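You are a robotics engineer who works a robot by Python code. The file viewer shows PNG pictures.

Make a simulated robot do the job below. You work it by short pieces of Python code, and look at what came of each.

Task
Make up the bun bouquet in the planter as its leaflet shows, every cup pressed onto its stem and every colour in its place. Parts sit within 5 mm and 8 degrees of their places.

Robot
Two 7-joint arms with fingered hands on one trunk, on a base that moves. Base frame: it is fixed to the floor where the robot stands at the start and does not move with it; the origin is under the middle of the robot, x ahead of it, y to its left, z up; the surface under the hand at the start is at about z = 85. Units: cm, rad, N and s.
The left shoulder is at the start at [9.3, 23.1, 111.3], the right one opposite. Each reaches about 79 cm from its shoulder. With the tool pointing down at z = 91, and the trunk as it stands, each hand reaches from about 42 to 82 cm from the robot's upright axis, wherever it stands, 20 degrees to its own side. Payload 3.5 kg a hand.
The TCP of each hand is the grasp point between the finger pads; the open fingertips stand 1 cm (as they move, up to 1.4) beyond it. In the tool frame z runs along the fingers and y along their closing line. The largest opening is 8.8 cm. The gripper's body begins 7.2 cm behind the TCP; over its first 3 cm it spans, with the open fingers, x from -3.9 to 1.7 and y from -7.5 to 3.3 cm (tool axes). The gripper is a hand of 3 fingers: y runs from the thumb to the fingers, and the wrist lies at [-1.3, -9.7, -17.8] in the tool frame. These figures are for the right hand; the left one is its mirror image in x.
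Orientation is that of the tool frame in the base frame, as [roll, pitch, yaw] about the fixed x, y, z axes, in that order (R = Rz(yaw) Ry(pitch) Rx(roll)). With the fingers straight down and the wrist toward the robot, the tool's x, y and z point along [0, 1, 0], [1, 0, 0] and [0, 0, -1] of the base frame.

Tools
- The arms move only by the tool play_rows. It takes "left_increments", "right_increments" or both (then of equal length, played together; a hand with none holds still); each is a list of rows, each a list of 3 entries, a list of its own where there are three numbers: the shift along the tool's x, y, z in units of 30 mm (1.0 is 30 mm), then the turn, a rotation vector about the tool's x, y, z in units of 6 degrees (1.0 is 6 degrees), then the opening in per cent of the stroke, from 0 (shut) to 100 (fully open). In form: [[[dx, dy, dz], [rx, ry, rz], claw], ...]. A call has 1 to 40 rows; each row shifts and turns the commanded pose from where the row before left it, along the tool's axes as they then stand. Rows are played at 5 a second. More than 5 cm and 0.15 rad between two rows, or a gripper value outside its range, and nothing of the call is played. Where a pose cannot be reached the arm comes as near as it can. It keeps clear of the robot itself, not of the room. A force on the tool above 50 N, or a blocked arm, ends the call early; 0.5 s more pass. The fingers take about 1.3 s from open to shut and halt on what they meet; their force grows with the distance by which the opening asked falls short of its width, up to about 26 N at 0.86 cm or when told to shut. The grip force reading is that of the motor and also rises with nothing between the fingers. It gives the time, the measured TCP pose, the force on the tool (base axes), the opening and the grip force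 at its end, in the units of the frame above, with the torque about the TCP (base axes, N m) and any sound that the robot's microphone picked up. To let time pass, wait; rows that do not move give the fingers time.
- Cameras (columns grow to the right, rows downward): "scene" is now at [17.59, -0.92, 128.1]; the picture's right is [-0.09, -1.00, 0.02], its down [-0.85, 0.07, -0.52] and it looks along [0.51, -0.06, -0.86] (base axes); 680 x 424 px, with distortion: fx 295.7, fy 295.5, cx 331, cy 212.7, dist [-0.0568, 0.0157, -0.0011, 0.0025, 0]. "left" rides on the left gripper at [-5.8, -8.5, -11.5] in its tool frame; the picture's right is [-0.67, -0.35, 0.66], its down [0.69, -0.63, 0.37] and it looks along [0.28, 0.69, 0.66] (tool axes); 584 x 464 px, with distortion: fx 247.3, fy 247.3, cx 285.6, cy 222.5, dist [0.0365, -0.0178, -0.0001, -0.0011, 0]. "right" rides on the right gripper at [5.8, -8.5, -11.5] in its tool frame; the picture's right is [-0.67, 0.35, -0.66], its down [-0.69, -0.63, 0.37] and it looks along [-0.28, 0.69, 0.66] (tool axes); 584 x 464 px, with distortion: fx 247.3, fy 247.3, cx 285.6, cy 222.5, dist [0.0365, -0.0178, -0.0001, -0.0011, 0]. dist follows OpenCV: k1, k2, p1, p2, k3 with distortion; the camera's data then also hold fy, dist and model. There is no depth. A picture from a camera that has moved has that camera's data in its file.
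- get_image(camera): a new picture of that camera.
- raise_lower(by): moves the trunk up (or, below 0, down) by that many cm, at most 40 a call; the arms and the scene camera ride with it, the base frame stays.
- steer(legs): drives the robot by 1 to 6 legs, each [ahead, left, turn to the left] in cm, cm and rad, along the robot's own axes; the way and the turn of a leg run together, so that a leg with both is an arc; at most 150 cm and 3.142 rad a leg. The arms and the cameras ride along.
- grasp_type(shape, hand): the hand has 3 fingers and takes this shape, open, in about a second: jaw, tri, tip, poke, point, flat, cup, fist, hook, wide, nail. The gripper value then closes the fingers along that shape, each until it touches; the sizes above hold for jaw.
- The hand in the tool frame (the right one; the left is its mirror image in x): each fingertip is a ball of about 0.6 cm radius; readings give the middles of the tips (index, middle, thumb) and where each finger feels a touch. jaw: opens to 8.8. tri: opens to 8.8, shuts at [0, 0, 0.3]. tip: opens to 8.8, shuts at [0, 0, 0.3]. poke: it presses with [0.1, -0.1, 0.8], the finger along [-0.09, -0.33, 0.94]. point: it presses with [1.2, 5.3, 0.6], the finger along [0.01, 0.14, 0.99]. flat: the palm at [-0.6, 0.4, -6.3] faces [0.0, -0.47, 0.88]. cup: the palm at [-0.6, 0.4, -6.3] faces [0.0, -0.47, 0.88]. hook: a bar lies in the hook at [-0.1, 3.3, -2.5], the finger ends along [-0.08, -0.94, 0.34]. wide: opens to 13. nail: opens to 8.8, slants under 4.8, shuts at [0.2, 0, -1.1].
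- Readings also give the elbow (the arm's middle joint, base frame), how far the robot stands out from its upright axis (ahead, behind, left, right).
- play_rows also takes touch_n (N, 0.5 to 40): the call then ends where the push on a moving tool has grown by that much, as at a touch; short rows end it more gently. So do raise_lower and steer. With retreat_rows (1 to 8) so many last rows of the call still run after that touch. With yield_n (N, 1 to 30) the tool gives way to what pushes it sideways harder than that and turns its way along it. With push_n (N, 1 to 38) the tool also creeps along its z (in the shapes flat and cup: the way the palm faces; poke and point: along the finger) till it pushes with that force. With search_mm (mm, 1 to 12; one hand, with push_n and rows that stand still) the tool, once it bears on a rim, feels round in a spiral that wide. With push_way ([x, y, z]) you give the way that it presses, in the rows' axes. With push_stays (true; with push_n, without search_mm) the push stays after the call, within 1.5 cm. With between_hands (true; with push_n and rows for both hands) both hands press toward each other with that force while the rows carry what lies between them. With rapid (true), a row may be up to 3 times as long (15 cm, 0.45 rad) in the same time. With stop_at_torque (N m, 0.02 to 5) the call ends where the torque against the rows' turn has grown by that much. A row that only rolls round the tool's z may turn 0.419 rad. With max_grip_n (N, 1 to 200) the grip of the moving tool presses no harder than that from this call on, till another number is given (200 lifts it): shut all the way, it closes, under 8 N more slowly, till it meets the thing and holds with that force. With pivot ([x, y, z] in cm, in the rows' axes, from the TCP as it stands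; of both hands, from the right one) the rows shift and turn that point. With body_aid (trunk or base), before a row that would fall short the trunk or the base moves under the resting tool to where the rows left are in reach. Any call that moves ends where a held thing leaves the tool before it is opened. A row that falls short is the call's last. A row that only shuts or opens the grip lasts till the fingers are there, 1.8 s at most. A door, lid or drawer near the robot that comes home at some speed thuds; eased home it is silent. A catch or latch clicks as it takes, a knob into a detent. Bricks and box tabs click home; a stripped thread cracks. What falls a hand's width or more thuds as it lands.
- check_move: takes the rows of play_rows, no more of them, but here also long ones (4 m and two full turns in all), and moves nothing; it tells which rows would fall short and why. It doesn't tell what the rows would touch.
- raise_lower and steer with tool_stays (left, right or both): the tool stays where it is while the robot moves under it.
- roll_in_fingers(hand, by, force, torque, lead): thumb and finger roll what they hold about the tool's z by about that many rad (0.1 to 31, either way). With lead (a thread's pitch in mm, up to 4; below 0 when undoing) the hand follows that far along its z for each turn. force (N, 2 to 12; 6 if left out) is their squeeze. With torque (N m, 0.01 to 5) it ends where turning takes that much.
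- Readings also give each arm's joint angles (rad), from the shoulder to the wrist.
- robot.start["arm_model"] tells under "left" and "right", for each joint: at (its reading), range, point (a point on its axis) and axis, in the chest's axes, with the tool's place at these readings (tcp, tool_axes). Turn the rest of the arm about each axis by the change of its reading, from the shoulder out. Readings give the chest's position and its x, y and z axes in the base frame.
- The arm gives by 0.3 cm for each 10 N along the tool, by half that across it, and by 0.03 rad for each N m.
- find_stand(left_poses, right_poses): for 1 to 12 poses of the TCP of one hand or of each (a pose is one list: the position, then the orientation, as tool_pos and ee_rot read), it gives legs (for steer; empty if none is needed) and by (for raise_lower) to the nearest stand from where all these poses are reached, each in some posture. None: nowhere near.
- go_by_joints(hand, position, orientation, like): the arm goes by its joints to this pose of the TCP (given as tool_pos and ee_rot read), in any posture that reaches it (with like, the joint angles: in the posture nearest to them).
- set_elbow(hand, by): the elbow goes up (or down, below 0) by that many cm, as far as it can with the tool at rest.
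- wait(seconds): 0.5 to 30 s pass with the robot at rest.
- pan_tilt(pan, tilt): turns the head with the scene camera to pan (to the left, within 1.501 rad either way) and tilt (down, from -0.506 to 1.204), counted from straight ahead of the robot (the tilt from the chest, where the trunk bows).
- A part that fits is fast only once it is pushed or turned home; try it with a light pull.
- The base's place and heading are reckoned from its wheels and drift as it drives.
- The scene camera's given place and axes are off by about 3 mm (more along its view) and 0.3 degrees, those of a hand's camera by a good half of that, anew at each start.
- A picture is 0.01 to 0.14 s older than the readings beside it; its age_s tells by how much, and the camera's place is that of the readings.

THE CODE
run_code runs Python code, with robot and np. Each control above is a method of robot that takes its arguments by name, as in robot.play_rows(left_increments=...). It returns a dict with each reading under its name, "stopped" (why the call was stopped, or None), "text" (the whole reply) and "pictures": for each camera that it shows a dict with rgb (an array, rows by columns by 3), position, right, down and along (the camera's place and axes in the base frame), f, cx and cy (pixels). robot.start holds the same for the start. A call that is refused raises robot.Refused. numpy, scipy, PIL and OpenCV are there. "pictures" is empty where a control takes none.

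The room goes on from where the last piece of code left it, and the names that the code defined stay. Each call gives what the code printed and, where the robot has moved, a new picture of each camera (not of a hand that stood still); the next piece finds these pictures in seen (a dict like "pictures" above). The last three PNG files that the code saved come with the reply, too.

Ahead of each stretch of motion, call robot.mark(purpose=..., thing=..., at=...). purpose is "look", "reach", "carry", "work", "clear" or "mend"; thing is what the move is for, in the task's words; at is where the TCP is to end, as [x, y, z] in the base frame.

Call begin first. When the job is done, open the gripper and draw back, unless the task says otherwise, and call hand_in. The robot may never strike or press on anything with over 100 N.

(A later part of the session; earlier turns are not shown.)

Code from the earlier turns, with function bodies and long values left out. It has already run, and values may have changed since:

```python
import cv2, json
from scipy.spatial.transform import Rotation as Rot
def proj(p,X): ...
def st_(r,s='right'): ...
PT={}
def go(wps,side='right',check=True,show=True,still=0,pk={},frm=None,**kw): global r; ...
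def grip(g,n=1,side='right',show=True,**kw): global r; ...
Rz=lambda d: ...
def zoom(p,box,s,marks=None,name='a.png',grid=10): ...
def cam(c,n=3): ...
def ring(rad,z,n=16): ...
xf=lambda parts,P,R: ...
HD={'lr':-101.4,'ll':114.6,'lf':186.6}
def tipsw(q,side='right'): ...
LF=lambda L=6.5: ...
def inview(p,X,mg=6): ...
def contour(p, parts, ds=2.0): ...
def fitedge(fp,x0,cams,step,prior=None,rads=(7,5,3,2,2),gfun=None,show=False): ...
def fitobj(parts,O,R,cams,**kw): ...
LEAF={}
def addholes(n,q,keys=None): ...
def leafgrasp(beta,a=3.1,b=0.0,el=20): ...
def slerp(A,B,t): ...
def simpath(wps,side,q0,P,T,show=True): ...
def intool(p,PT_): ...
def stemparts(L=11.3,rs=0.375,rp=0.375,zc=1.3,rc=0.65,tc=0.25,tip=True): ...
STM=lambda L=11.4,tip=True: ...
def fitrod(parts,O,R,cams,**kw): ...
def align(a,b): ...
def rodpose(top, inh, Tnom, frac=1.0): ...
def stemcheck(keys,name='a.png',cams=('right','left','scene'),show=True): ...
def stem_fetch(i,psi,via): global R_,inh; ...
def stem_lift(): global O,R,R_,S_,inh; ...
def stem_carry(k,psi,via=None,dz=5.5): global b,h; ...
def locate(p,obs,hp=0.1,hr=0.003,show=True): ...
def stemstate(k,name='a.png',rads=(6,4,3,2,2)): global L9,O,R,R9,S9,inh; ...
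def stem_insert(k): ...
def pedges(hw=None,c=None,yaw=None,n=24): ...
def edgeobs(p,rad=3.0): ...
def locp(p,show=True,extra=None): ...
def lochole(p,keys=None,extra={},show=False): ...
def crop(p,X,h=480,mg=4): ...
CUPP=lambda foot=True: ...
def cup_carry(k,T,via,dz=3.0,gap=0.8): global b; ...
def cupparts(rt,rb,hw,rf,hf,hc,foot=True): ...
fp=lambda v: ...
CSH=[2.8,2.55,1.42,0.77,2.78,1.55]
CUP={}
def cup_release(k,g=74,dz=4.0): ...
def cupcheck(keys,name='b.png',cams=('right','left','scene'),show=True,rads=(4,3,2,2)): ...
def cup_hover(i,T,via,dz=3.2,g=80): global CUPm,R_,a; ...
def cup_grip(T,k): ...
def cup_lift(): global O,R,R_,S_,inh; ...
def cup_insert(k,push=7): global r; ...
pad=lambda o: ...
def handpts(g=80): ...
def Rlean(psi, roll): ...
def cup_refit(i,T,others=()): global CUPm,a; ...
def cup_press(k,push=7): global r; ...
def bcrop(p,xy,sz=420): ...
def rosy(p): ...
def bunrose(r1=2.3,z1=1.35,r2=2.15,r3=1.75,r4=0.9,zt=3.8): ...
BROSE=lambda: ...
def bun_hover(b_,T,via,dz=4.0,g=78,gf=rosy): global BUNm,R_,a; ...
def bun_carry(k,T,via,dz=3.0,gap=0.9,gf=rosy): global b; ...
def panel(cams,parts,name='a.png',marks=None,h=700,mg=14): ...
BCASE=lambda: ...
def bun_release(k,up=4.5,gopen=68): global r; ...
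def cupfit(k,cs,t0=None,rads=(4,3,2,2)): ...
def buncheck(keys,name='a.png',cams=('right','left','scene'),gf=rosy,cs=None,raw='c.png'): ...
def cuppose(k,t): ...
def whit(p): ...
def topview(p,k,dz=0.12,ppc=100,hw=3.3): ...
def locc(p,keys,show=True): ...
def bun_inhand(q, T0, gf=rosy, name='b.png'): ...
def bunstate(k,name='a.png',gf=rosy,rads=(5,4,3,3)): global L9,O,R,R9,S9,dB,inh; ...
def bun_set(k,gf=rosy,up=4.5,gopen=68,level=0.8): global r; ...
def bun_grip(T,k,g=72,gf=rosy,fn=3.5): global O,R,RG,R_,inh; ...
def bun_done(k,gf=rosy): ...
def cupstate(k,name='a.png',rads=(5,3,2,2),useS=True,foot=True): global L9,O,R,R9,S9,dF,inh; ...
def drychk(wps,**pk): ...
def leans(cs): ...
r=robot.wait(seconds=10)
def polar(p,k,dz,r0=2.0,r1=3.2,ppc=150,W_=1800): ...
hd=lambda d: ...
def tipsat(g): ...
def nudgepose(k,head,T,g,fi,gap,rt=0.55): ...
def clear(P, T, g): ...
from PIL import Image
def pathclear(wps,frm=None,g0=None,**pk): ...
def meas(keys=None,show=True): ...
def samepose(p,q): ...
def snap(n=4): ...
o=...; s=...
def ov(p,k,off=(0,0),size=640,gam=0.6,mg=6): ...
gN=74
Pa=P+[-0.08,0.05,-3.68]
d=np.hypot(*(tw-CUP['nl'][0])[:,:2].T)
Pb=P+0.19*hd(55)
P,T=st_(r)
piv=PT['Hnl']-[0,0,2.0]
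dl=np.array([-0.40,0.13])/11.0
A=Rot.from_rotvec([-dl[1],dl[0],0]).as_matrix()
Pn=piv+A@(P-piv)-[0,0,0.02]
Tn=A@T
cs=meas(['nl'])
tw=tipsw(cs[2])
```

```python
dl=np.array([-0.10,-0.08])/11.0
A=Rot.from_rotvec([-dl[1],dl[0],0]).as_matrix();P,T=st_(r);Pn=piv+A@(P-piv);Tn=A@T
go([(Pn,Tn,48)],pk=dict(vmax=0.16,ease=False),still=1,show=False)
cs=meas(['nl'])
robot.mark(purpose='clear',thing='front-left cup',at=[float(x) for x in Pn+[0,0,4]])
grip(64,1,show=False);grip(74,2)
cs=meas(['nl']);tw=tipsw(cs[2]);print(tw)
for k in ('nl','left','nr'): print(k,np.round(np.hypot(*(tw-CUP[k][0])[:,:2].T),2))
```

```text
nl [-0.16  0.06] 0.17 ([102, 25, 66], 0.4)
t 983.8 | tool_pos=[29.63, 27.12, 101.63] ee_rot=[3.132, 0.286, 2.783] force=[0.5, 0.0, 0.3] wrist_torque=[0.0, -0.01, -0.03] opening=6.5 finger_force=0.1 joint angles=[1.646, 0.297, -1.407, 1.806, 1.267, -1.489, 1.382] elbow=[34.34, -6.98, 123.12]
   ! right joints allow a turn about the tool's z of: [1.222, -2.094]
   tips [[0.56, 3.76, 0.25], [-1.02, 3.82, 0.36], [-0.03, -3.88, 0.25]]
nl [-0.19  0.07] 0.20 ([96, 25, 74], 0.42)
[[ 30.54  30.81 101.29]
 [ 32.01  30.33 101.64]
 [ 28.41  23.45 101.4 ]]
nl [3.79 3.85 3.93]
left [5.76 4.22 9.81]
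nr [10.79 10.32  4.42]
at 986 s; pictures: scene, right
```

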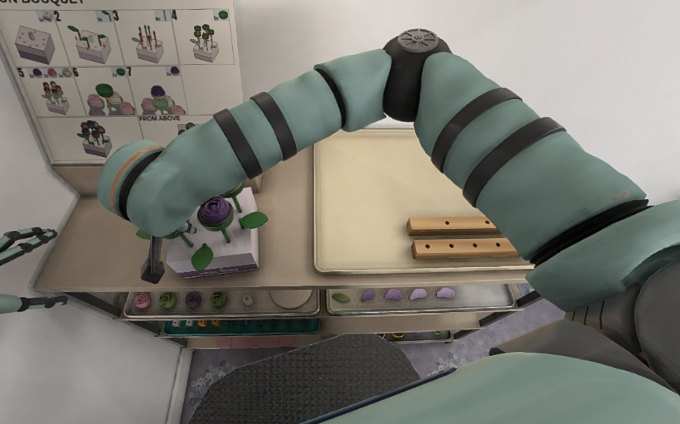

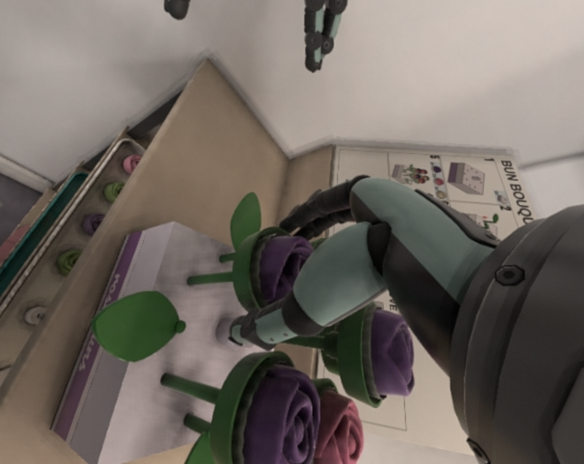

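```python
P,T=st_(r);TQ=Rlean(22,0);gQ=14;hQ=296
Pa=nudgepose('nr',hQ,TQ,gQ,0,0.55);print(Pa,clear(Pa,TQ,gQ))
w=[(P+[0,0,5.2],T,74),(np.array([28.6,22.0,107.8]),Rlean(50,9),35),(np.array([30.5,17.0,107.0]),Rlean(28,2),gQ),(Pa+[0,0,3.4],TQ,gQ)]
c=pathclear(w,rnd=2.0);print(c);print(pathclear(w[1:],frm=w[0][:2],g0=74,rnd=2.0))
print(drychk(w+[(Pa,TQ,gQ)],vmax=2.0,rnd=2.0))
assert c['ctr']>1.3 and c['nl']>0.3 and c['nr']>0.5
robot.mark(purpose='reach',thing='front-right cup, to straighten its stem',at=[float(x) for x in Pa])
go(w,pk=dict(vmax=2.0,rnd=2.0),still=1)
cs=meas(['nl']);cs=meas(['nr']);tw=tipsw(cs[2]);print(tw)
for k in ('nr','right'): print(k,np.round(np.hypot(*(tw-CUP[k][0])[:,:2].T),2))
```

```text
[ 31.95  15.71 101.77] {'right': 0.75, 'far': 6.74, 'left': 8.87, 'nr': 0.46, 'nl': 7.34, 'ctr': 2.69}
{'right': 2.66, 'far': 7.25, 'left': 1.06, 'nr': 1.01, 'nl': 0.48, 'ctr': 1.53}
{'right': 2.66, 'far': 7.97, 'left': 3.36, 'nr': 1.52, 'nl': 2.16, 'ctr': 1.54}
(13, 'every row is in reach\nright fingertips at the last pose, as now bent (base frame): [[35.4, 17.7, 101.5], [35.9, 16.3, 101.5], [28.4, 14.3, 101.4]]')
t 991.1 | tool_pos=[32.05, 15.8, 105.19] ee_rot=[3.139, -0.004, 1.955] force=[-0.8, -0.4, 0.2] wrist_torque=[-0.01, 0.01, -0.01] opening=1.1 finger_force=0.1 joint angles=[1.772, 0.604, -1.464, 2.129, 1.588, -1.794, 2.412] elbow=[35.81, -14.26, 129.14]
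   ! right joints allow a turn about the tool's z of: [0.873, -2.793]
nl [-0.2   0.07] 0.21 ([95, 29, 68], 0.34)
nr [ 0.28 -0.23] 0.36 ([89, 41, 76], 0.28)
[[ 32.95  16.72 104.7 ]
 [ 33.59  15.41 104.72]
 [ 30.82  15.31 104.86]]
nr [3.8  5.26 4.81]
right [5.3  5.54 7.85]
at 996 s; pictures: scene, right
```

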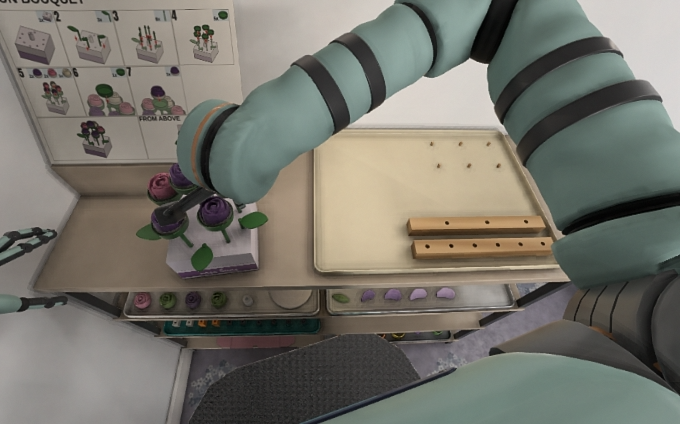

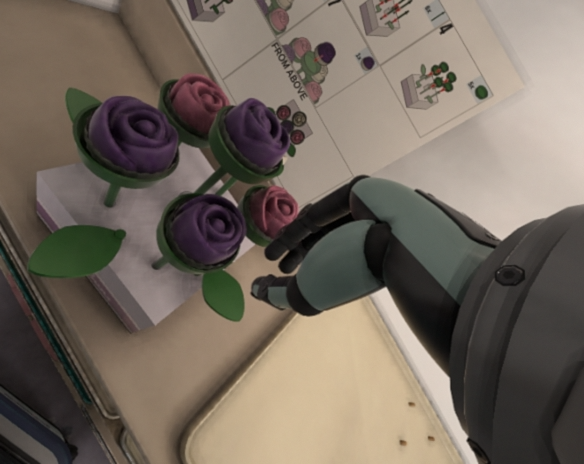

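```python
P,T=st_(r);Pa=P+[0.12,-0.03,-3.3];Pe=Pa+1.08*hd(138)
go([(Pa,T,gQ)],pk=dict(vmax=1.1),show=False)
robot.mark(purpose='work',thing='front-right cup, straighten its stem',at=[float(x) for x in Pe])
go([(Pe,T,gQ)],pk=dict(vmax=0.27,ease=False),still=1)
cs=meas(['nr']);tw=tipsw(cs[2]);print(tw,np.round(np.hypot(*(tw-CUP['nr'][0])[:,:2].T),2))
panel(cs,xf(CUPP(False),*CUP['nr']),'a.png',mg=14)
```

```text
t 1001.5 | tool_pos=[31.32, 16.54, 101.79] ee_rot=[3.139, -0.002, 1.955] force=[0.4, -1.1, 0.0] wrist_torque=[0.02, -0.04, 0.0] opening=1.1 finger_force=0.0 joint angles=[1.719, 0.539, -1.518, 2.11, 1.499, -1.794, 2.461] elbow=[36.03, -13.09, 127.07]
   ! right joints allow a turn about the tool's z of: [0.698, -2.967]
nr [-0.06  0.1 ] 0.11 ([86, 27, 90], 0.33)
[[ 32.27  17.48 101.38]
 [ 32.91  16.16 101.4 ]
 [ 30.13  16.06 101.54]] [3.26 4.73 4.43]
at 1004 s; pictures: scene, right, a.png
```

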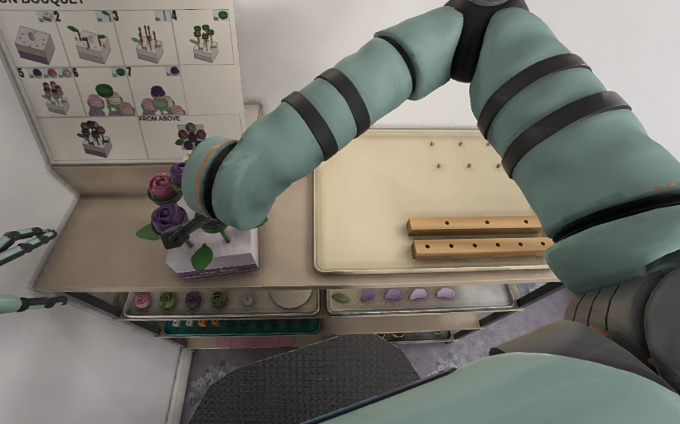

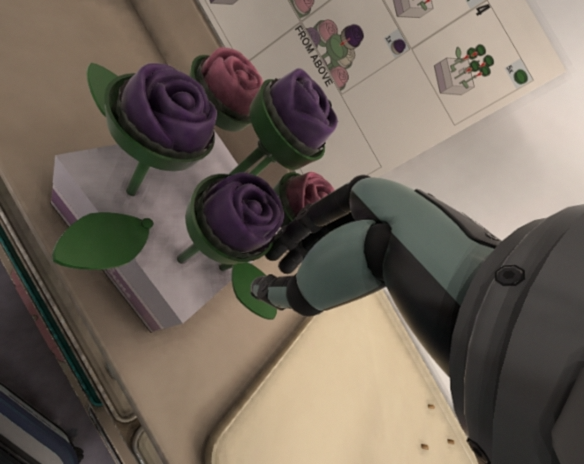

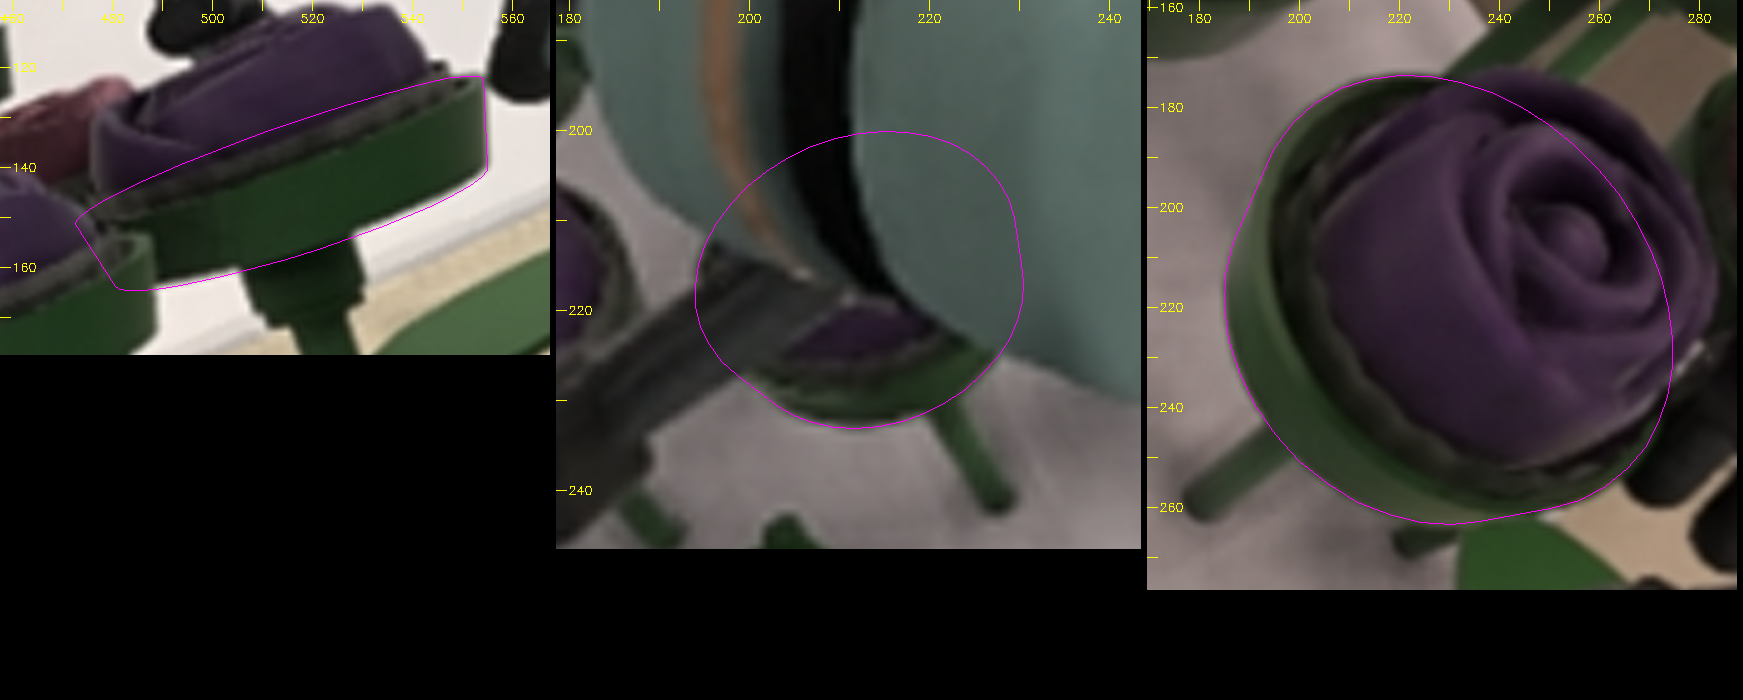

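```python
P,T=st_(r)
w=[(P+0.9*hd(300)+[0,0,0.5],T,gQ),(P+1.3*hd(295)+[0,0,5.0],T,gQ),(np.array([34.0,13.0,111.0]),Rlean(28,0),85)]
print(pathclear(w,rnd=0.8))
robot.mark(purpose='clear',thing='bouquet',at=[34.0,13.0,111.0])
go(w,pk=dict(vmax=2.0,rnd=0.8),still=1)
cs=[locp(cam('left',5)),locp(cam('scene',5)),locc(cam('right',5),list(CUP))]
L=leans(cs);cs[2]=locc(cs[2],list(CUP));L=leans(cs)
for k in L: print(k,np.round(L[k],2),'%.2f'%np.hypot(*L[k]))
panel(cs,sum([xf(CUPP(False),*CUP[k]) for k in CUP],[]),'a.png',mg=8)
```

```text
{'right': 0.99, 'far': 6.81, 'left': 8.67, 'nr': 0.52, 'nl': 6.96, 'ctr': 2.47}
t 1006.2 | tool_pos=[33.94, 12.89, 110.94] ee_rot=[-3.139, 0.001, 2.061] force=[0.3, 0.9, -0.6] wrist_torque=[0.02, 0.0, -0.02] opening=7.73 finger_force=0.0 joint angles=[1.803, 0.801, -1.346, 2.176, 1.689, -1.719, 2.129] elbow=[35.72, -20.11, 131.81]
   ! right joints allow a turn about the tool's z of: [1.396, -2.269]
locp left [9, 5, 12, 8] d [ 0.06 -0.    0.  ] [-0.12  0.05  0.01] res 0.12
locp scene [2, 3, 12, 11] d [ 0.02  0.02 -0.01] [-0.04  0.03 -0.09] res 0.12
locc [-0.03 -0.21  0.2 ] [-0.02  0.    0.01] ([189], 0.17)
locc [-0.02 -0.19  0.13] [-0.01  0.02 -0.  ] ([240], 0.15)
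right [0.22 0.18] 0.29
far [0.26 0.27] 0.37
left [-0.05 -0.29] 0.30
nl [-0.2   0.11] 0.23
nr [ 0.24 -0.13] 0.27
ctr [ 0.35 -0.21] 0.41
at 1009 s; pictures: scene, right, a.png
```

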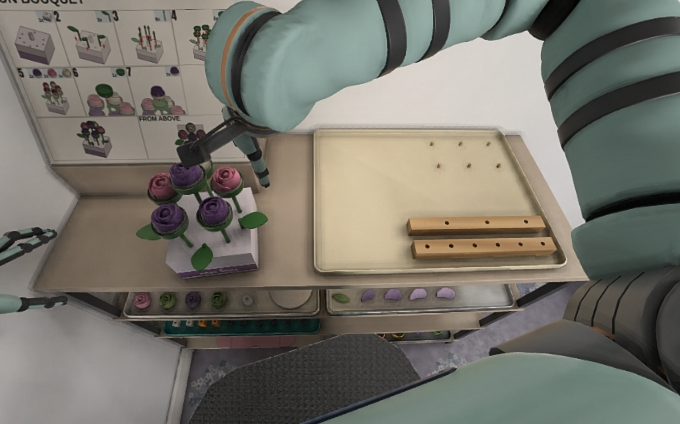

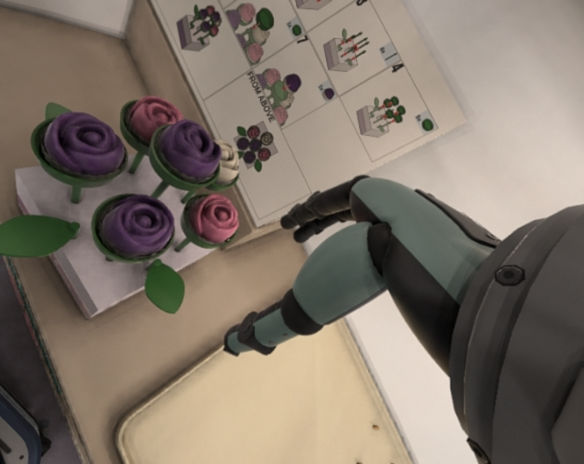

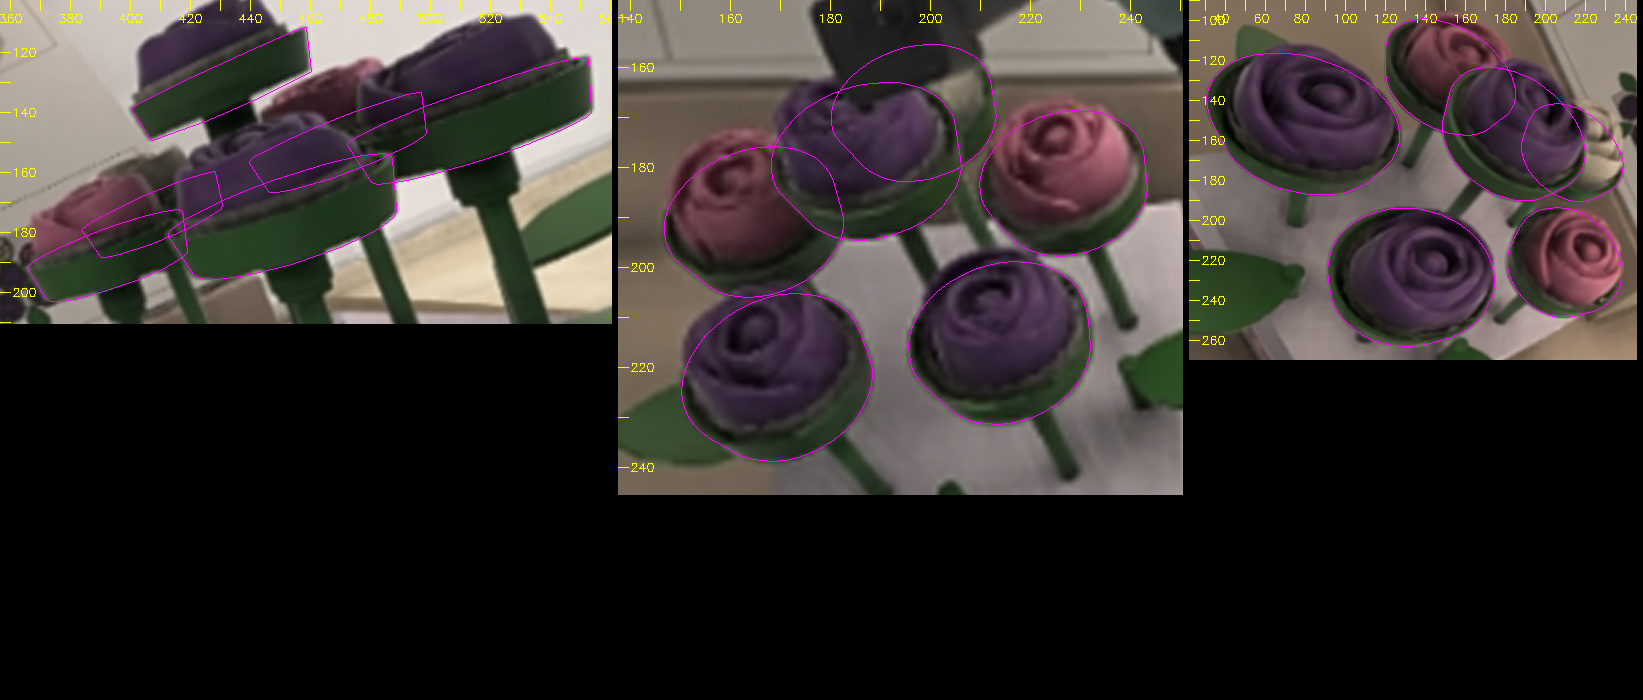

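```python
cl,csn,rc=cs
for i in range(2):
    rr=robot.wait(seconds=6)
    c3=snap();L=leans(c3)
    print('t %.0f'%rr.get('time',0),' '.join('%s(%.2f,%.2f)'%(k,*L[k]) for k in L))
ps=[]
for k in ('lr','lf','ll'):
    h=PT['H'+k];cc_=[p for p in c3 if inview(p,h+[0,0,3])]
    O0,R0=LEAF.get(k,(h+[0,0,2.5],Rz(HD[k])));parts=[np.concatenate([ring(0.35,0),ring(0.35,-2.5)]),LF()[1]]
    O,R,c=fitobj(parts,O0,R0,cc_)
    print(k,'top-hole',np.round(O-h,2),'axis',np.round(R[:,2],3),'heading %.1f (want %.1f)'%(np.degrees(np.arctan2(R[1,0],R[0,0])),HD[k]),c,'| before',np.round(O0-h,2),'%.1f'%np.degrees(np.arctan2(R0[1,0],R0[0,0])))
    ps+=xf(parts,h+[0,0,2.5],Rz(HD[k]))
panel(c3,ps,'a.png',mg=8)
```

```text
t 1017 right(0.21,0.19) far(0.25,0.27) left(-0.05,-0.29) nl(-0.20,0.11) nr(0.24,-0.13) ctr(0.35,-0.22)
t 1026 right(0.20,0.19) far(0.25,0.27) left(-0.05,-0.29) nl(-0.20,0.11) nr(0.24,-0.13) ctr(0.35,-0.21)
lr top-hole [-0.04 -0.11  2.58] axis [-0.02 -0.02  1.  ] heading -100.0 (want -101.4) ([75, 34, 72], 0.19) | before [ 0.02 -0.08  2.59] -100.8
lf top-hole [-0.06 -0.09  2.58] axis [-0.03 -0.01  1.  ] heading -173.2 (want 186.6) ([77, 28, 73], 0.25) | before [-0.13 -0.05  2.63] -173.6
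ll top-hole [-0.14  0.12  2.52] axis [-0.02  0.01  1.  ] heading 112.2 (want 114.6) ([58, 27, 22], 0.14) | before [-0.07  0.05  2.55] 112.9
at 1028 s; pictures: scene, a.png
```

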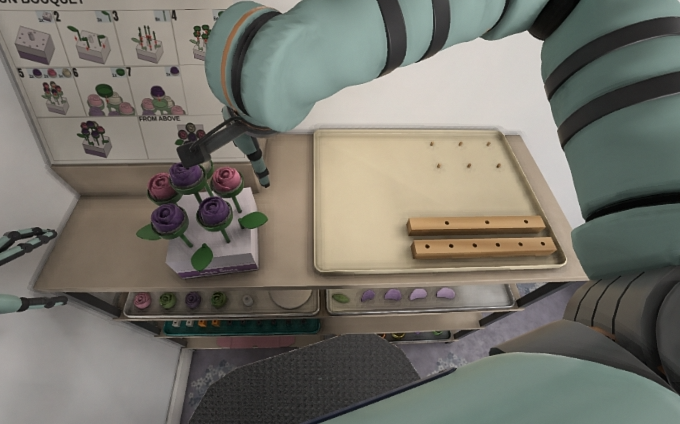

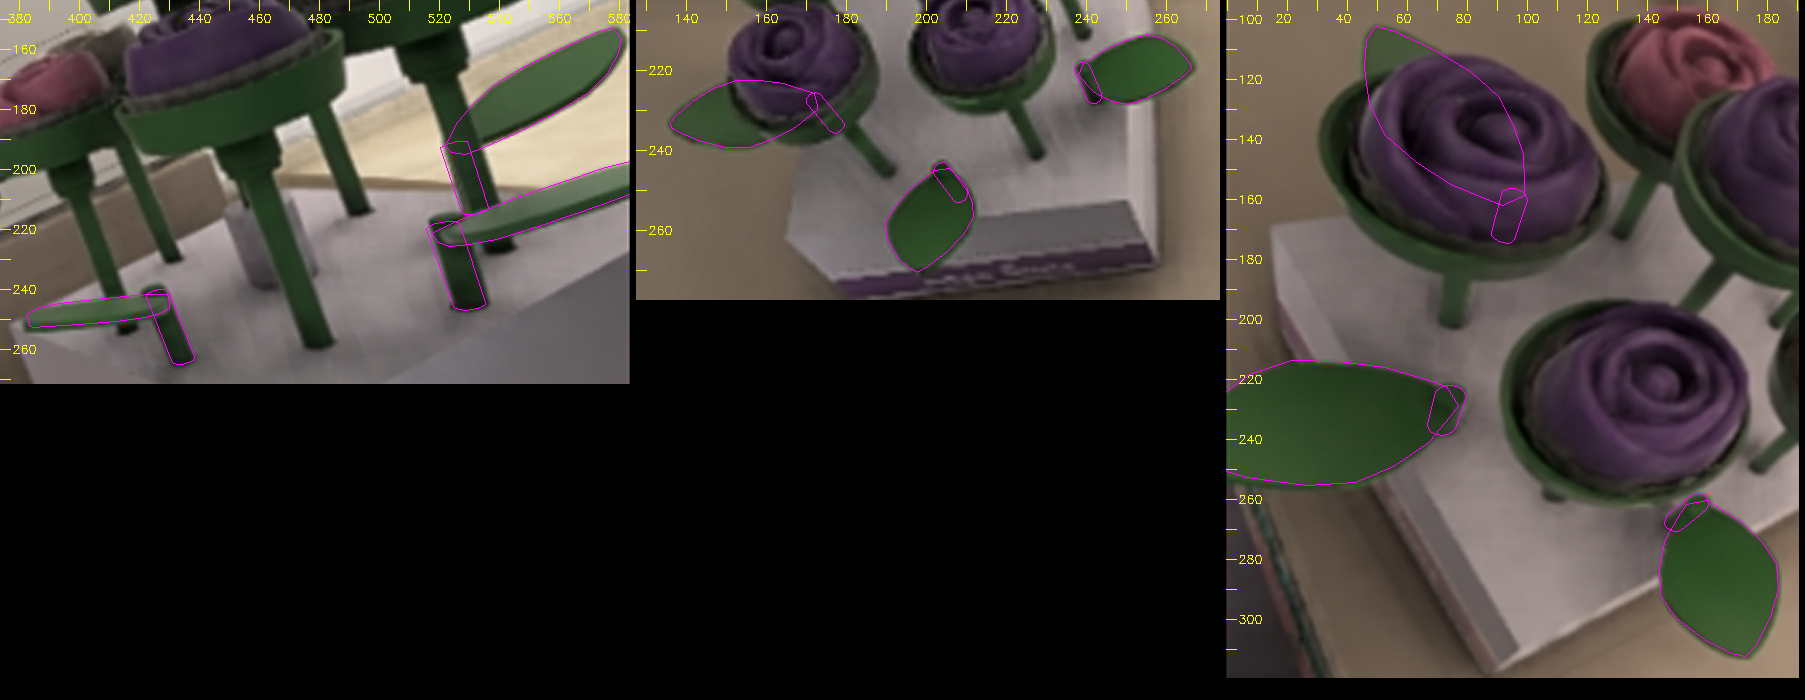

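```python
robot.mark(purpose='clear',thing='bouquet',at=[33.0,-6.0,109.0])
go([(np.array([33.0,-6.0,109.0]),Rlean(25,0),100)],pk=dict(vmax=3.5),still=1)
s=locp(cam('scene',6));l=locp(cam('left',6))
L=leans([l,s])
for k in L: print(k,np.round(L[k],2),'%.2f'%np.hypot(*L[k]))
o=zoom(s,(0,0,300,300),4,None,None);Image.fromarray(o).save('a.png')
```

```text
Traceback (most recent call last):
  File "code214", line 3, in <module>
    go([(np.array([33.0,-6.0,109.0]),Rlean(25,0),100)],pk=dict(vmax=3.5),still=1)
    ~~^^^^^^^^^^^^^^^^^^^^^^^^^^^^^^^^^^^^^^^^^^^^^^^^^^^^^^^^^^^^^^^^^^^^^^^^^^^
  File "code32", line 10, in go
    if 'every row is in reach' not in c['text']: raise RuntimeError(c['text'])
                                                 ^^^^^^^^^^^^^^^^^^^^^^^^^^^^^
RuntimeError: right hand would fall short: row 5, 6, 7 (row 5: joint 4 at its end (1 is at the shoulder); short by 3.1 cm and 0.0 rad; another posture of the arm reaches the last pose; with body_aid the robot looks for a place from which the rows are in reach)
right fingertips at the last pose, as now bent (base frame): [[36.7, -3.6, 108.6], [37.4, -5.0, 108.6], [29.1, -7.8, 108.8]]
at 1028 s; pictures: scene
```

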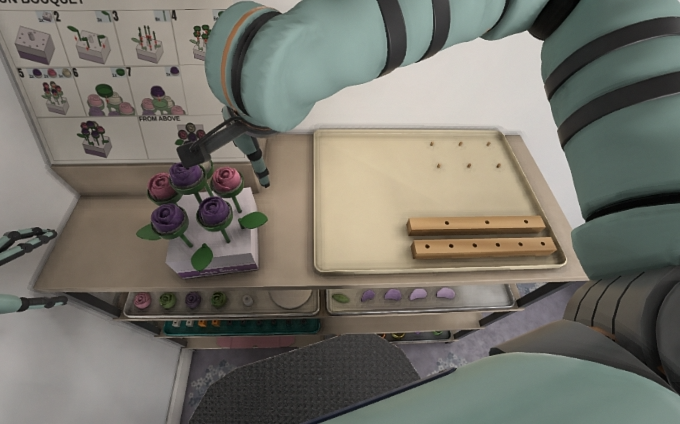

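```python
tgt=None
for p_,psi in (((37,-4,108),40),((39,-4,108),40),((40,-3,108),45)):
    n_,t_=drychk([(np.array(p_,float),Rlean(psi,0),100)],vmax=3.5);print(p_,t_[:60])
    if 'every row is in reach' in t_: tgt=(np.array(p_,float),Rlean(psi,0),100);break
robot.mark(purpose='clear',thing='bouquet',at=[float(x) for x in tgt[0]])
go([tgt],pk=dict(vmax=3.5),still=1)
s=locp(cam('scene',6));l=locp(cam('left',6))
L=leans([l,s])
for k in L: print(k,np.round(L[k],2),'%.2f'%np.hypot(*L[k]))
o=zoom(s,(0,0,300,300),4,None,None);Image.fromarray(o).save('a.png')
```

```text
(37, -4, 108) every row is in reach
right fingertips at the last pose, as 
t 1032.6 | tool_pos=[37.16, -3.97, 107.94] ee_rot=[3.138, 0.002, 2.268] force=[0.2, -1.1, 0.7] wrist_torque=[0.0, 0.0, -0.02] opening=8.28 finger_force=0.0 joint angles=[1.395, 1.48, -1.18, 2.454, 1.524, -1.255, 1.372] elbow=[26.74, -39.71, 128.66]
   ! right joints allow a turn about the tool's z of: [1.047, -1.92]
locp scene [2, 4, 11, 8] d [ 0.02  0.02 -0.01] [-0.04  0.04 -0.06] res 0.09
locp left [9, 5, 12, 8] d [ 0.08 -0.04  0.01] [-0.03  0.06 -0.03] res 0.12
right [0.24 0.17] 0.30
far [0.39 0.22] 0.45
left [ 0.03 -0.28] 0.28
nl [-0.18  0.12] 0.22
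nr [ 0.27 -0.19] 0.33
ctr [ 0.45 -0.23] 0.51
at 1035 s; pictures: scene, right, a.png
```

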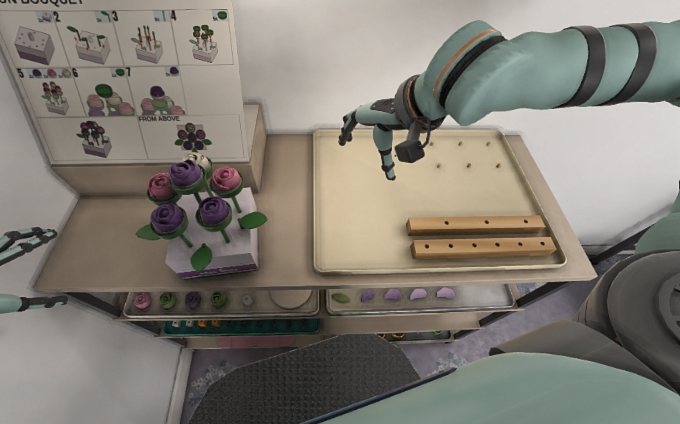

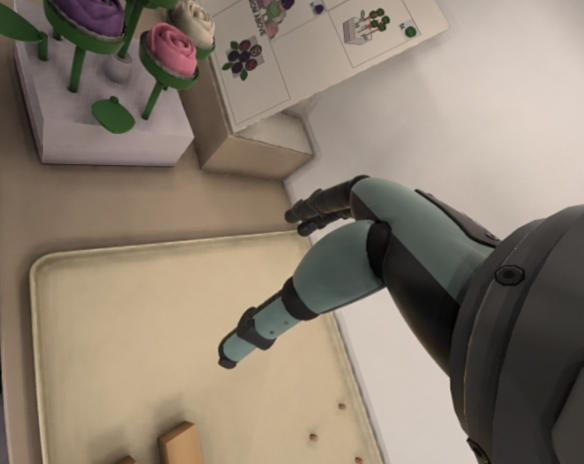

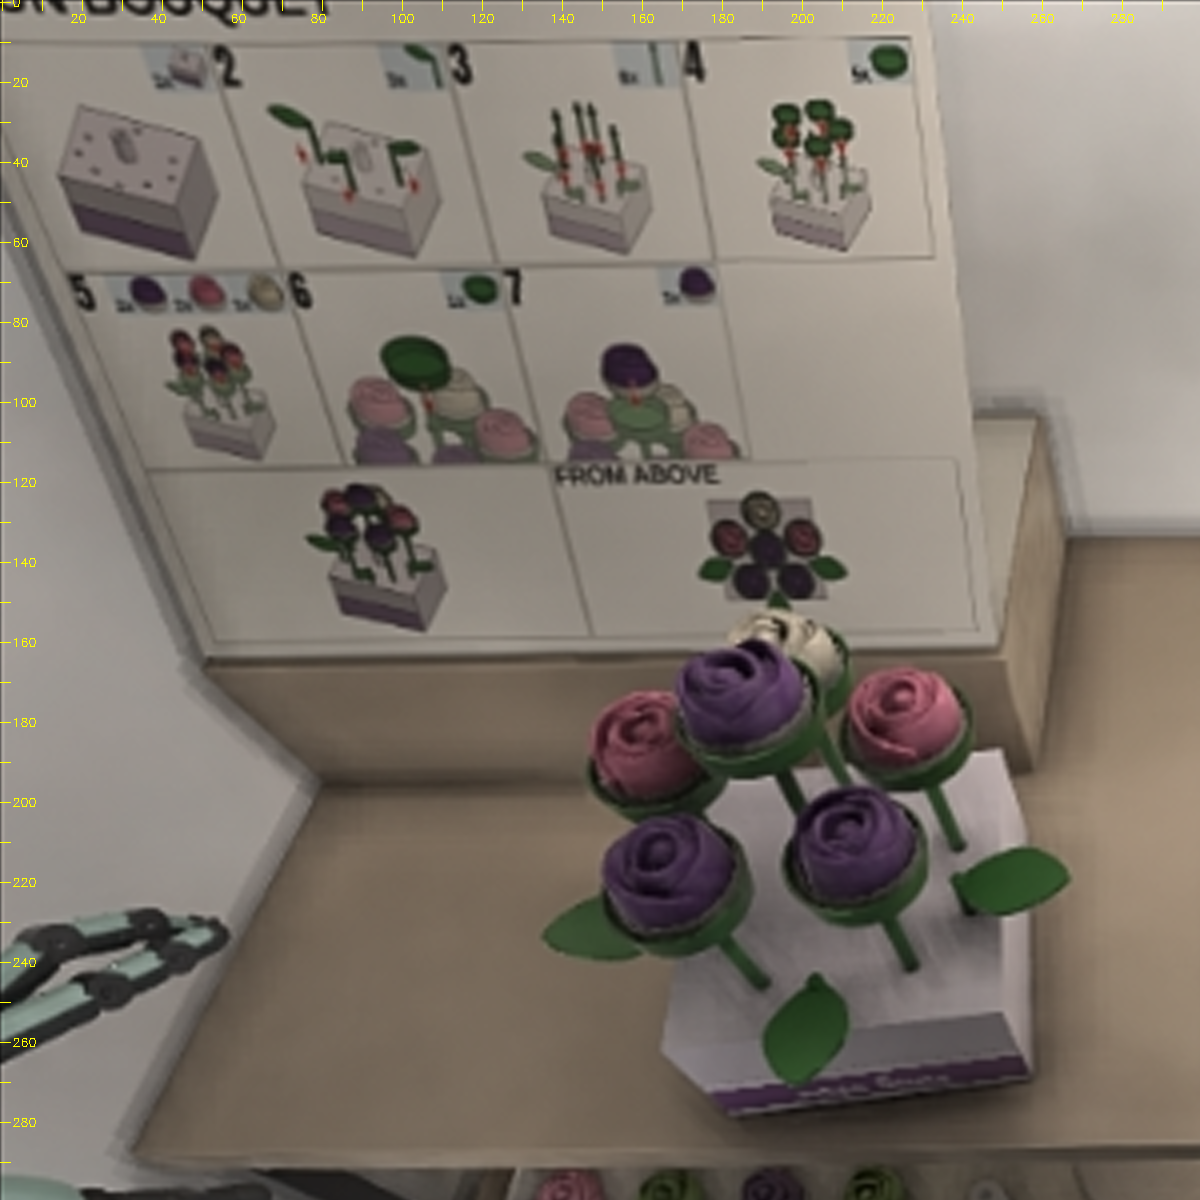

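```python
sv=dict(CUP)
def fit3(k,cams,show=True,stem=True):
    top=8.47 if k=='ctr' else 7.45
    parts=CUPP()+([np.concatenate([ring(0.355,-CSH[4]-0.23),ring(0.355,-CSH[4]+1.3-top+0.3)])] if stem else [])
    t0=np.array([*((sv[k][0]-PT['H'+k])[:2]/11.2),0.0])
    def fp(t):
        O,R=cuppose(k,t[:2]);return xf(parts,O+[0,0,t[2]*10],R)
    t,c=fitedge(fp,t0,cams,[.003,.003,.003],rads=(3,2,2),prior=lambda t:t/0.05)
    O,R=cuppose(k,t[:2]);return np.round([*(O-PT['H'+k])[:2],t[2]*10],2),c
rp=locp(c3[2]);rnow=locp(cam('right',6))
print('right cam by cups',np.round(c3[2]['position'],2),'by planter',np.round(rp['position'],2))
for k in ('ctr','far','nr'):
    print(k)
    for nm,cams in (('old L+S',c3[:2]),('new L+S',[l,s]),('old L+S+Rplanter',[c3[0],c3[1],rp]),('old L+Rplanter',[c3[0],rp]),('old L+S+Rcups',c3),('new L+S+R',[l,s,rnow])):
        print('  ',nm,*fit3(k,cams))
CUP.update(sv)
print(CSH)
```

```text
locp right [0, 3, 14, 14] d [-0.37 -0.16  0.22] [ 0.15 -0.02 -0.04] res 0.16
locp right [10, 2, 8, 4] d [ 0.02  0.03 -0.06] [ 0.07  0.   -0.03] res 0.12
right cam by cups [ 23.82  14.01 122.6 ] by planter [ 23.77  14.14 122.4 ]
ctr
   old L+S [ 0.43 -0.19  0.12] ([71, 25], 0.34)
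   new L+S [ 0.41 -0.22  0.12] ([71, 26], 0.44)
   old L+S+Rplanter [ 0.16 -0.03  0.14] ([74, 24, 46], 0.46)
   old L+Rplanter [ 0.14 -0.01  0.14] ([74, 45], 0.31)
   old L+S+Rcups [ 0.29 -0.26  0.11] ([72, 25, 52], 0.37)
   new L+S+R [ 0.42 -0.23  0.1 ] ([70, 26, 41], 0.34)
far
   old L+S [ 0.34  0.26 -0.14] ([43, 28], 0.16)
   new L+S [ 0.41  0.21 -0.25] ([43, 24], 0.14)
   old L+S+Rplanter [ 0.09  0.38 -0.14] ([44, 25, 24], 0.22)
   old L+Rplanter [ 0.04  0.41 -0.13] ([44, 25], 0.17)
   old L+S+Rcups [ 0.29  0.28 -0.11] ([42, 28, 24], 0.16)
   new L+S+R [ 0.3   0.27 -0.  ] ([40, 26, 18], 0.2)
nr
   old L+S [ 0.26 -0.18  0.04] ([91, 41], 0.26)
   new L+S [ 0.24 -0.18  0.03] ([88, 44], 0.22)
   old L+S+Rplanter [ 0.13 -0.06  0.09] ([88, 41, 70], 0.35)
   old L+Rplanter [ 0.13 -0.05  0.1 ] ([88, 71], 0.31)
   old L+S+Rcups [ 0.23 -0.15  0.05] ([89, 42, 71], 0.22)
   new L+S+R [ 0.22 -0.18  0.03] ([86, 44, 78], 0.19)
[2.8, 2.55, 1.42, 0.77, 2.78, 1.55]
at 1037 s; pictures: none, as the robot has not moved
```

```python
def ov2(p,k,t,size=640,gam=0.6):
    top=8.47 if k=='ctr' else 7.45
    parts=CUPP()+[np.concatenate([ring(0.355,-CSH[4]-0.23),ring(0.355,-CSH[4]+1.3-top+0.3)])]
    O,R=cuppose(k,np.array(t)/11.5);ps=xf(parts,O+[0,0,0.1*(k=='ctr')],R)
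    allp=np.concatenate(ps+[PT['H'+k][None]-[0,0,3],O[None]+[0,0,2.3]]);uv=proj(p,allp);c=(uv.min(0)+uv.max(0))/2;h=(uv.max(0)-uv.min(0)).max()/2+4;s_=900/(2*h)
    M=np.array([[s_,0,size/2-s_*c[0]],[0,s_,450-s_*c[1]]])
    im=cv2.warpAffine(p['rgb'],M,(size,900),flags=cv2.INTER_CUBIC);im=np.clip(290*(im/255.)**gam-25,0,255).astype(np.uint8).copy()
    for cc0 in contour(p,ps):
        q=np.array(cc0[4])@M[:,:2].T+M[:,2];cv2.circle(im,(int(round(q[0])),int(round(q[1]))),1,(255,0,255),-1)
    return im
Image.fromarray(np.concatenate([ov2(p,'ctr',(0.42,-0.22)) for p in (l,s,rnow)],1)).save('a.png')
Image.fromarray(np.concatenate([ov2(p,'far',(0.30,0.27)) for p in (l,s,rnow)],1)).save('b.png')
```

```text
at 1037 s; pictures: a.png, b.png
```

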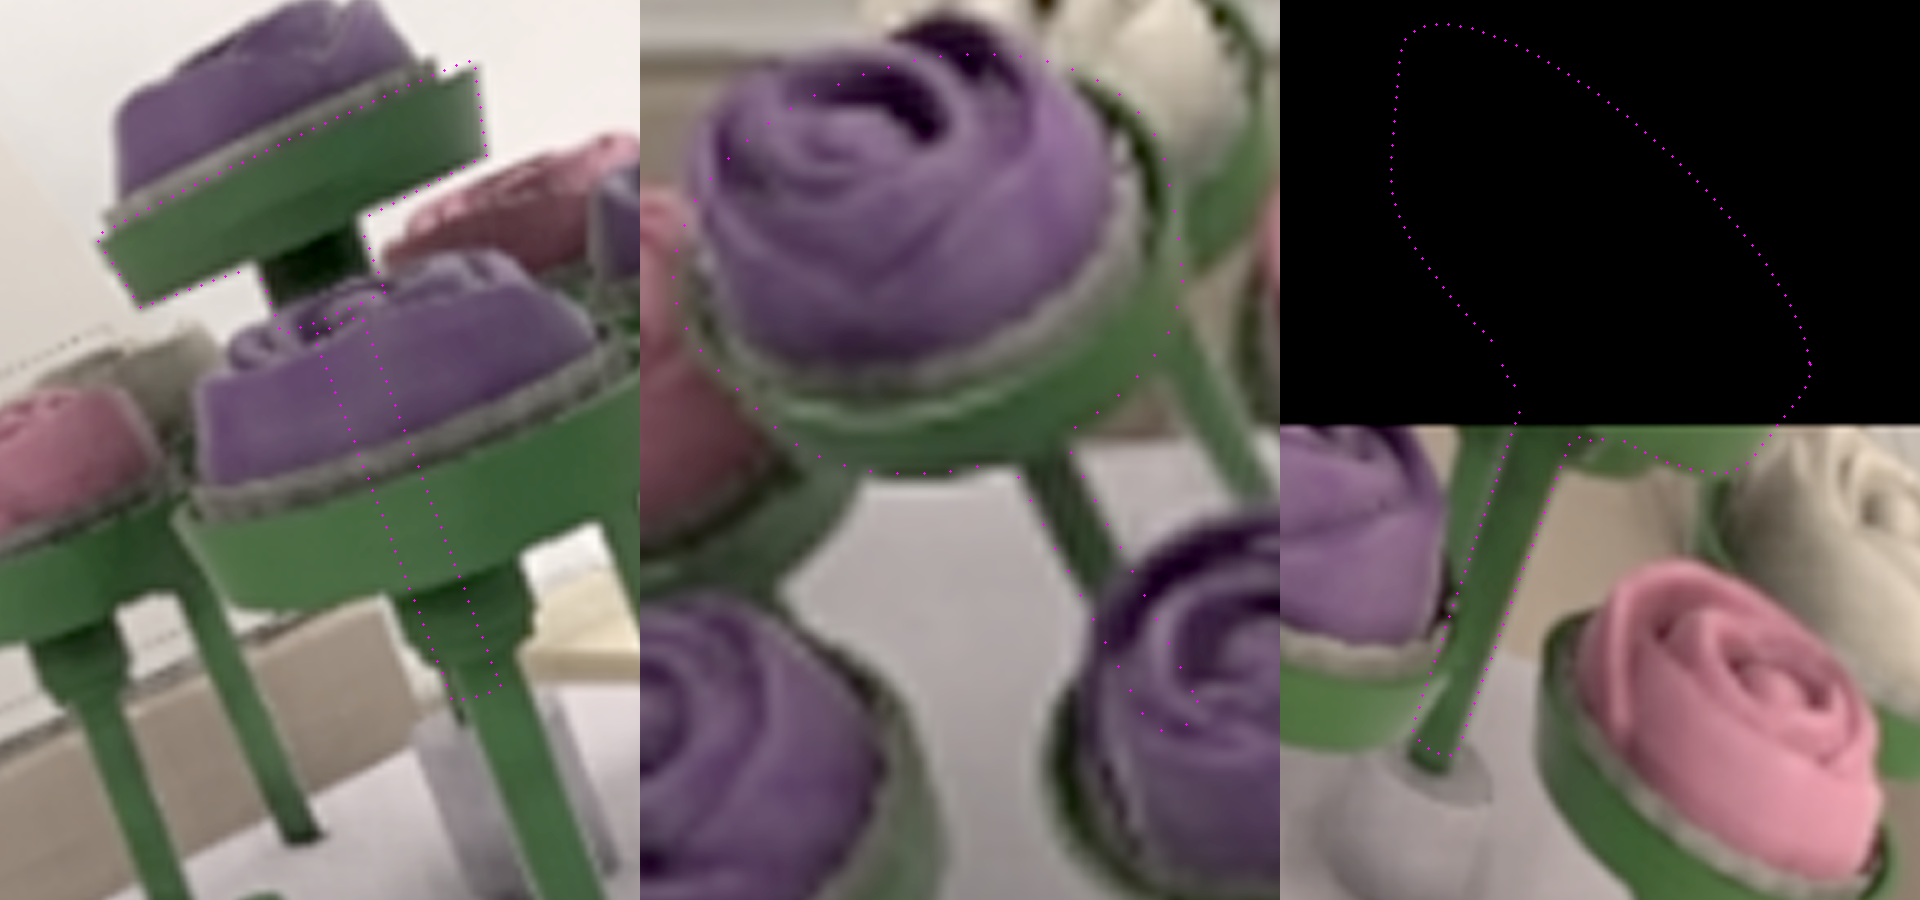

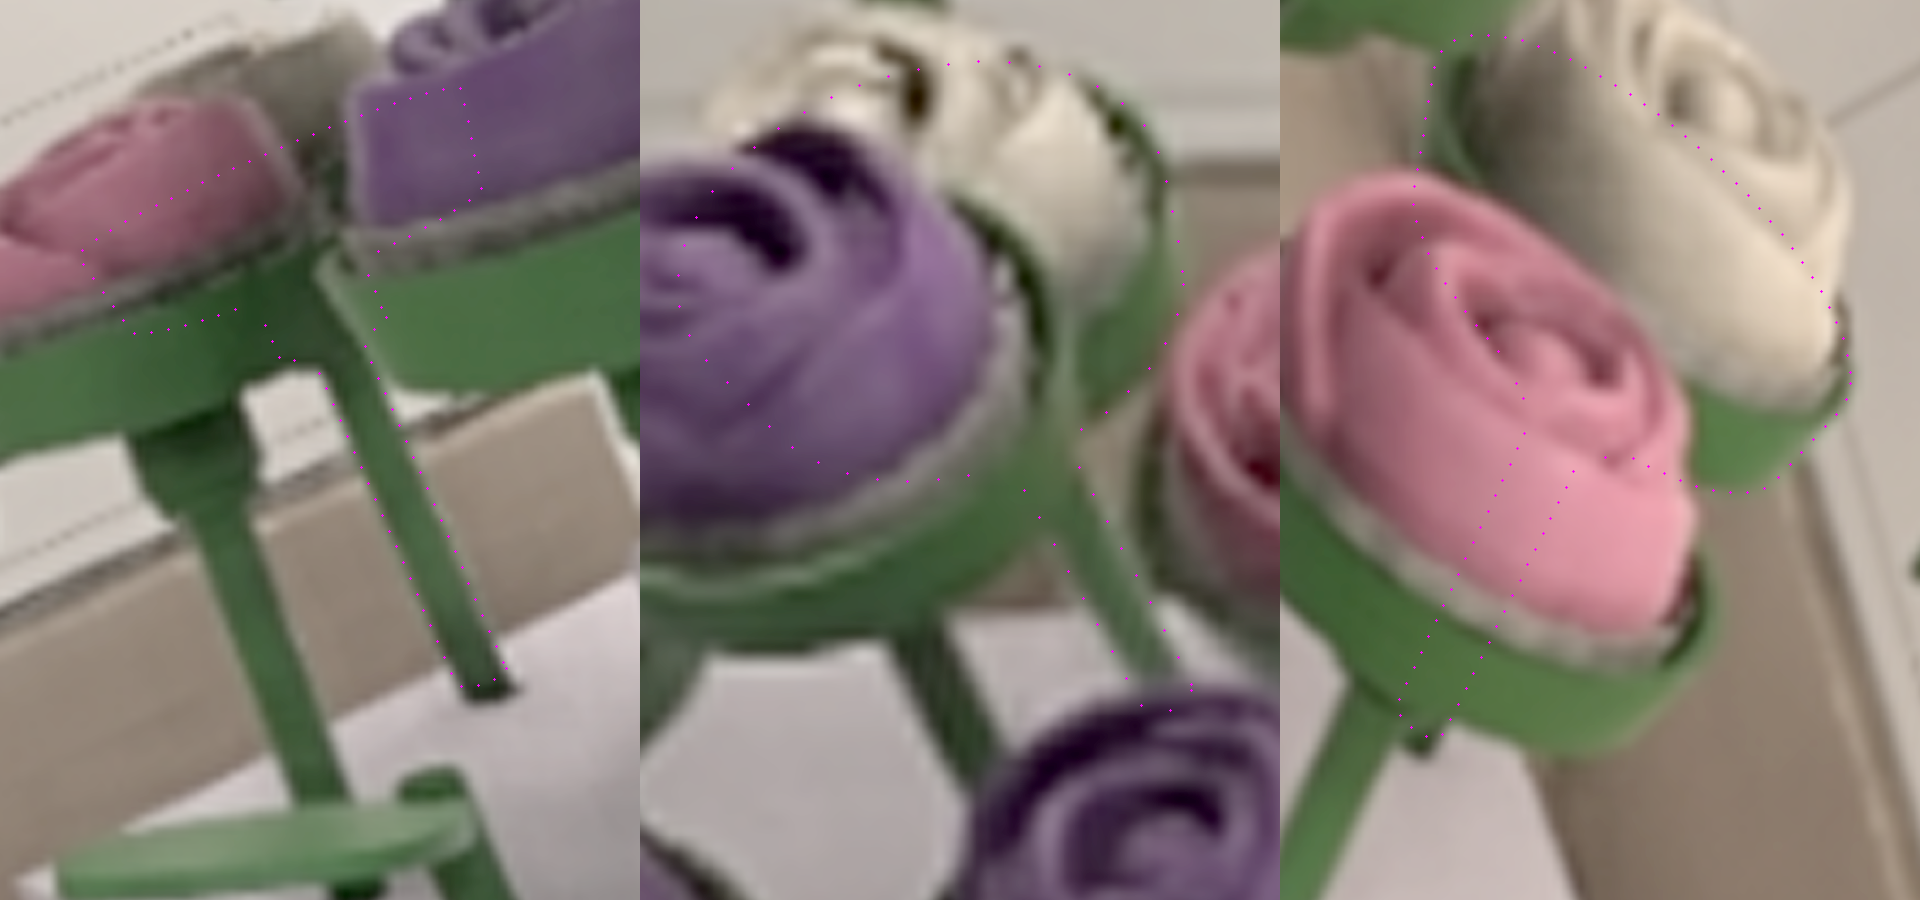

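```python
CUP['ctr']=(PT['Hctr']+[0.40,-0.22,10.08],CUP['ctr'][1]);CUP['far']=(PT['Hfar']+[0.29,0.27,8.97],CUP['far'][1])
CUP['nr']=(PT['Hnr']+[0.24,-0.15,8.97],CUP['nr'][1]);CUP['right']=(PT['Hright']+[0.21,0.18,8.97],CUP['right'][1]);CUP['left']=(PT['Hleft']+[-0.04,-0.29,8.97],CUP['left'][1]);CUP['nl']=(PT['Hnl']+[-0.2,0.11,8.97],CUP['nl'][1])
TC=Rlean(72,0);gC=14;hC=347
Pa=nudgepose('ctr',hC,TC,gC,0,0.8)+[0,0,0.08];Pe=nudgepose('ctr',hC,TC,gC,0,-0.7)+[0,0,0.08];print(Pa,clear(Pa,TC,gC),clear(Pe,TC,gC))
w=[(np.array([41.0,15.0,108.6]),Rlean(66,0),gC),(Pa+[0.3,-0.6,1.5],TC,gC),(Pa,TC,gC)]
c=pathclear(w,rnd=2.0);print(c);print(drychk(w+[(Pe,TC,gC)],vmax=3.0,rnd=2.0))
assert min(c.values())>0.55
robot.mark(purpose='reach',thing='centre cup, to straighten its stem',at=[float(x) for x in Pa])
go(w,pk=dict(vmax=3.0,rnd=2.0),still=1)
cs=meas(['ctr']);tw=tipsw(cs[2]);print(tw,np.round(np.hypot(*(tw-CUP['ctr'][0])[:,:2].T),2));print('tool seen',cs[2]['tool'][0],'read',st_(r)[0])
panel(cs,xf(CUPP(False),*CUP['ctr']),'a.png',mg=14)
```

```text
[ 39.56  21.74 105.97] {'right': 1.16, 'far': 1.34, 'left': 4.9, 'nr': 5.68, 'nl': 7.83, 'ctr': 0.71} {'right': 1.08, 'far': 1.45, 'left': 4.09, 'nr': 4.38, 'nl': 6.54, 'ctr': -0.42}
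{'right': 1.16, 'far': 1.34, 'left': 4.9, 'nr': 5.68, 'nl': 7.83, 'ctr': 0.71}
(12, 'every row is in reach\nright fingertips at the last pose, as now bent (base frame): [[39.0, 27.0, 105.9], [40.5, 26.6, 105.8], [36.3, 17.4, 106.0]]')
t 1043.2 | tool_pos=[39.7, 21.74, 105.98] ee_rot=[3.141, 0.001, 2.827] force=[-0.2, -0.7, 0.6] wrist_torque=[-0.01, 0.03, -0.01] opening=1.37 finger_force=0.1 joint angles=[1.532, 0.611, -1.216, 1.676, 1.625, -1.185, 0.77] elbow=[36.58, -16.53, 122.9]
   ! right joints allow a turn about the tool's z of: [1.92, -1.745]
ctr [ 0.34 -0.28] 0.44 ([55, 22, 92], 0.28)
[[ 39.56  23.08 105.52]
 [ 40.85  22.67 105.62]
 [ 39.21  20.6  105.71]] [4.18 5.53 4.99]
tool seen [ 39.59  21.81 105.91] read [ 39.7   21.74 105.98]
at 1046 s; pictures: scene, right, a.png
```

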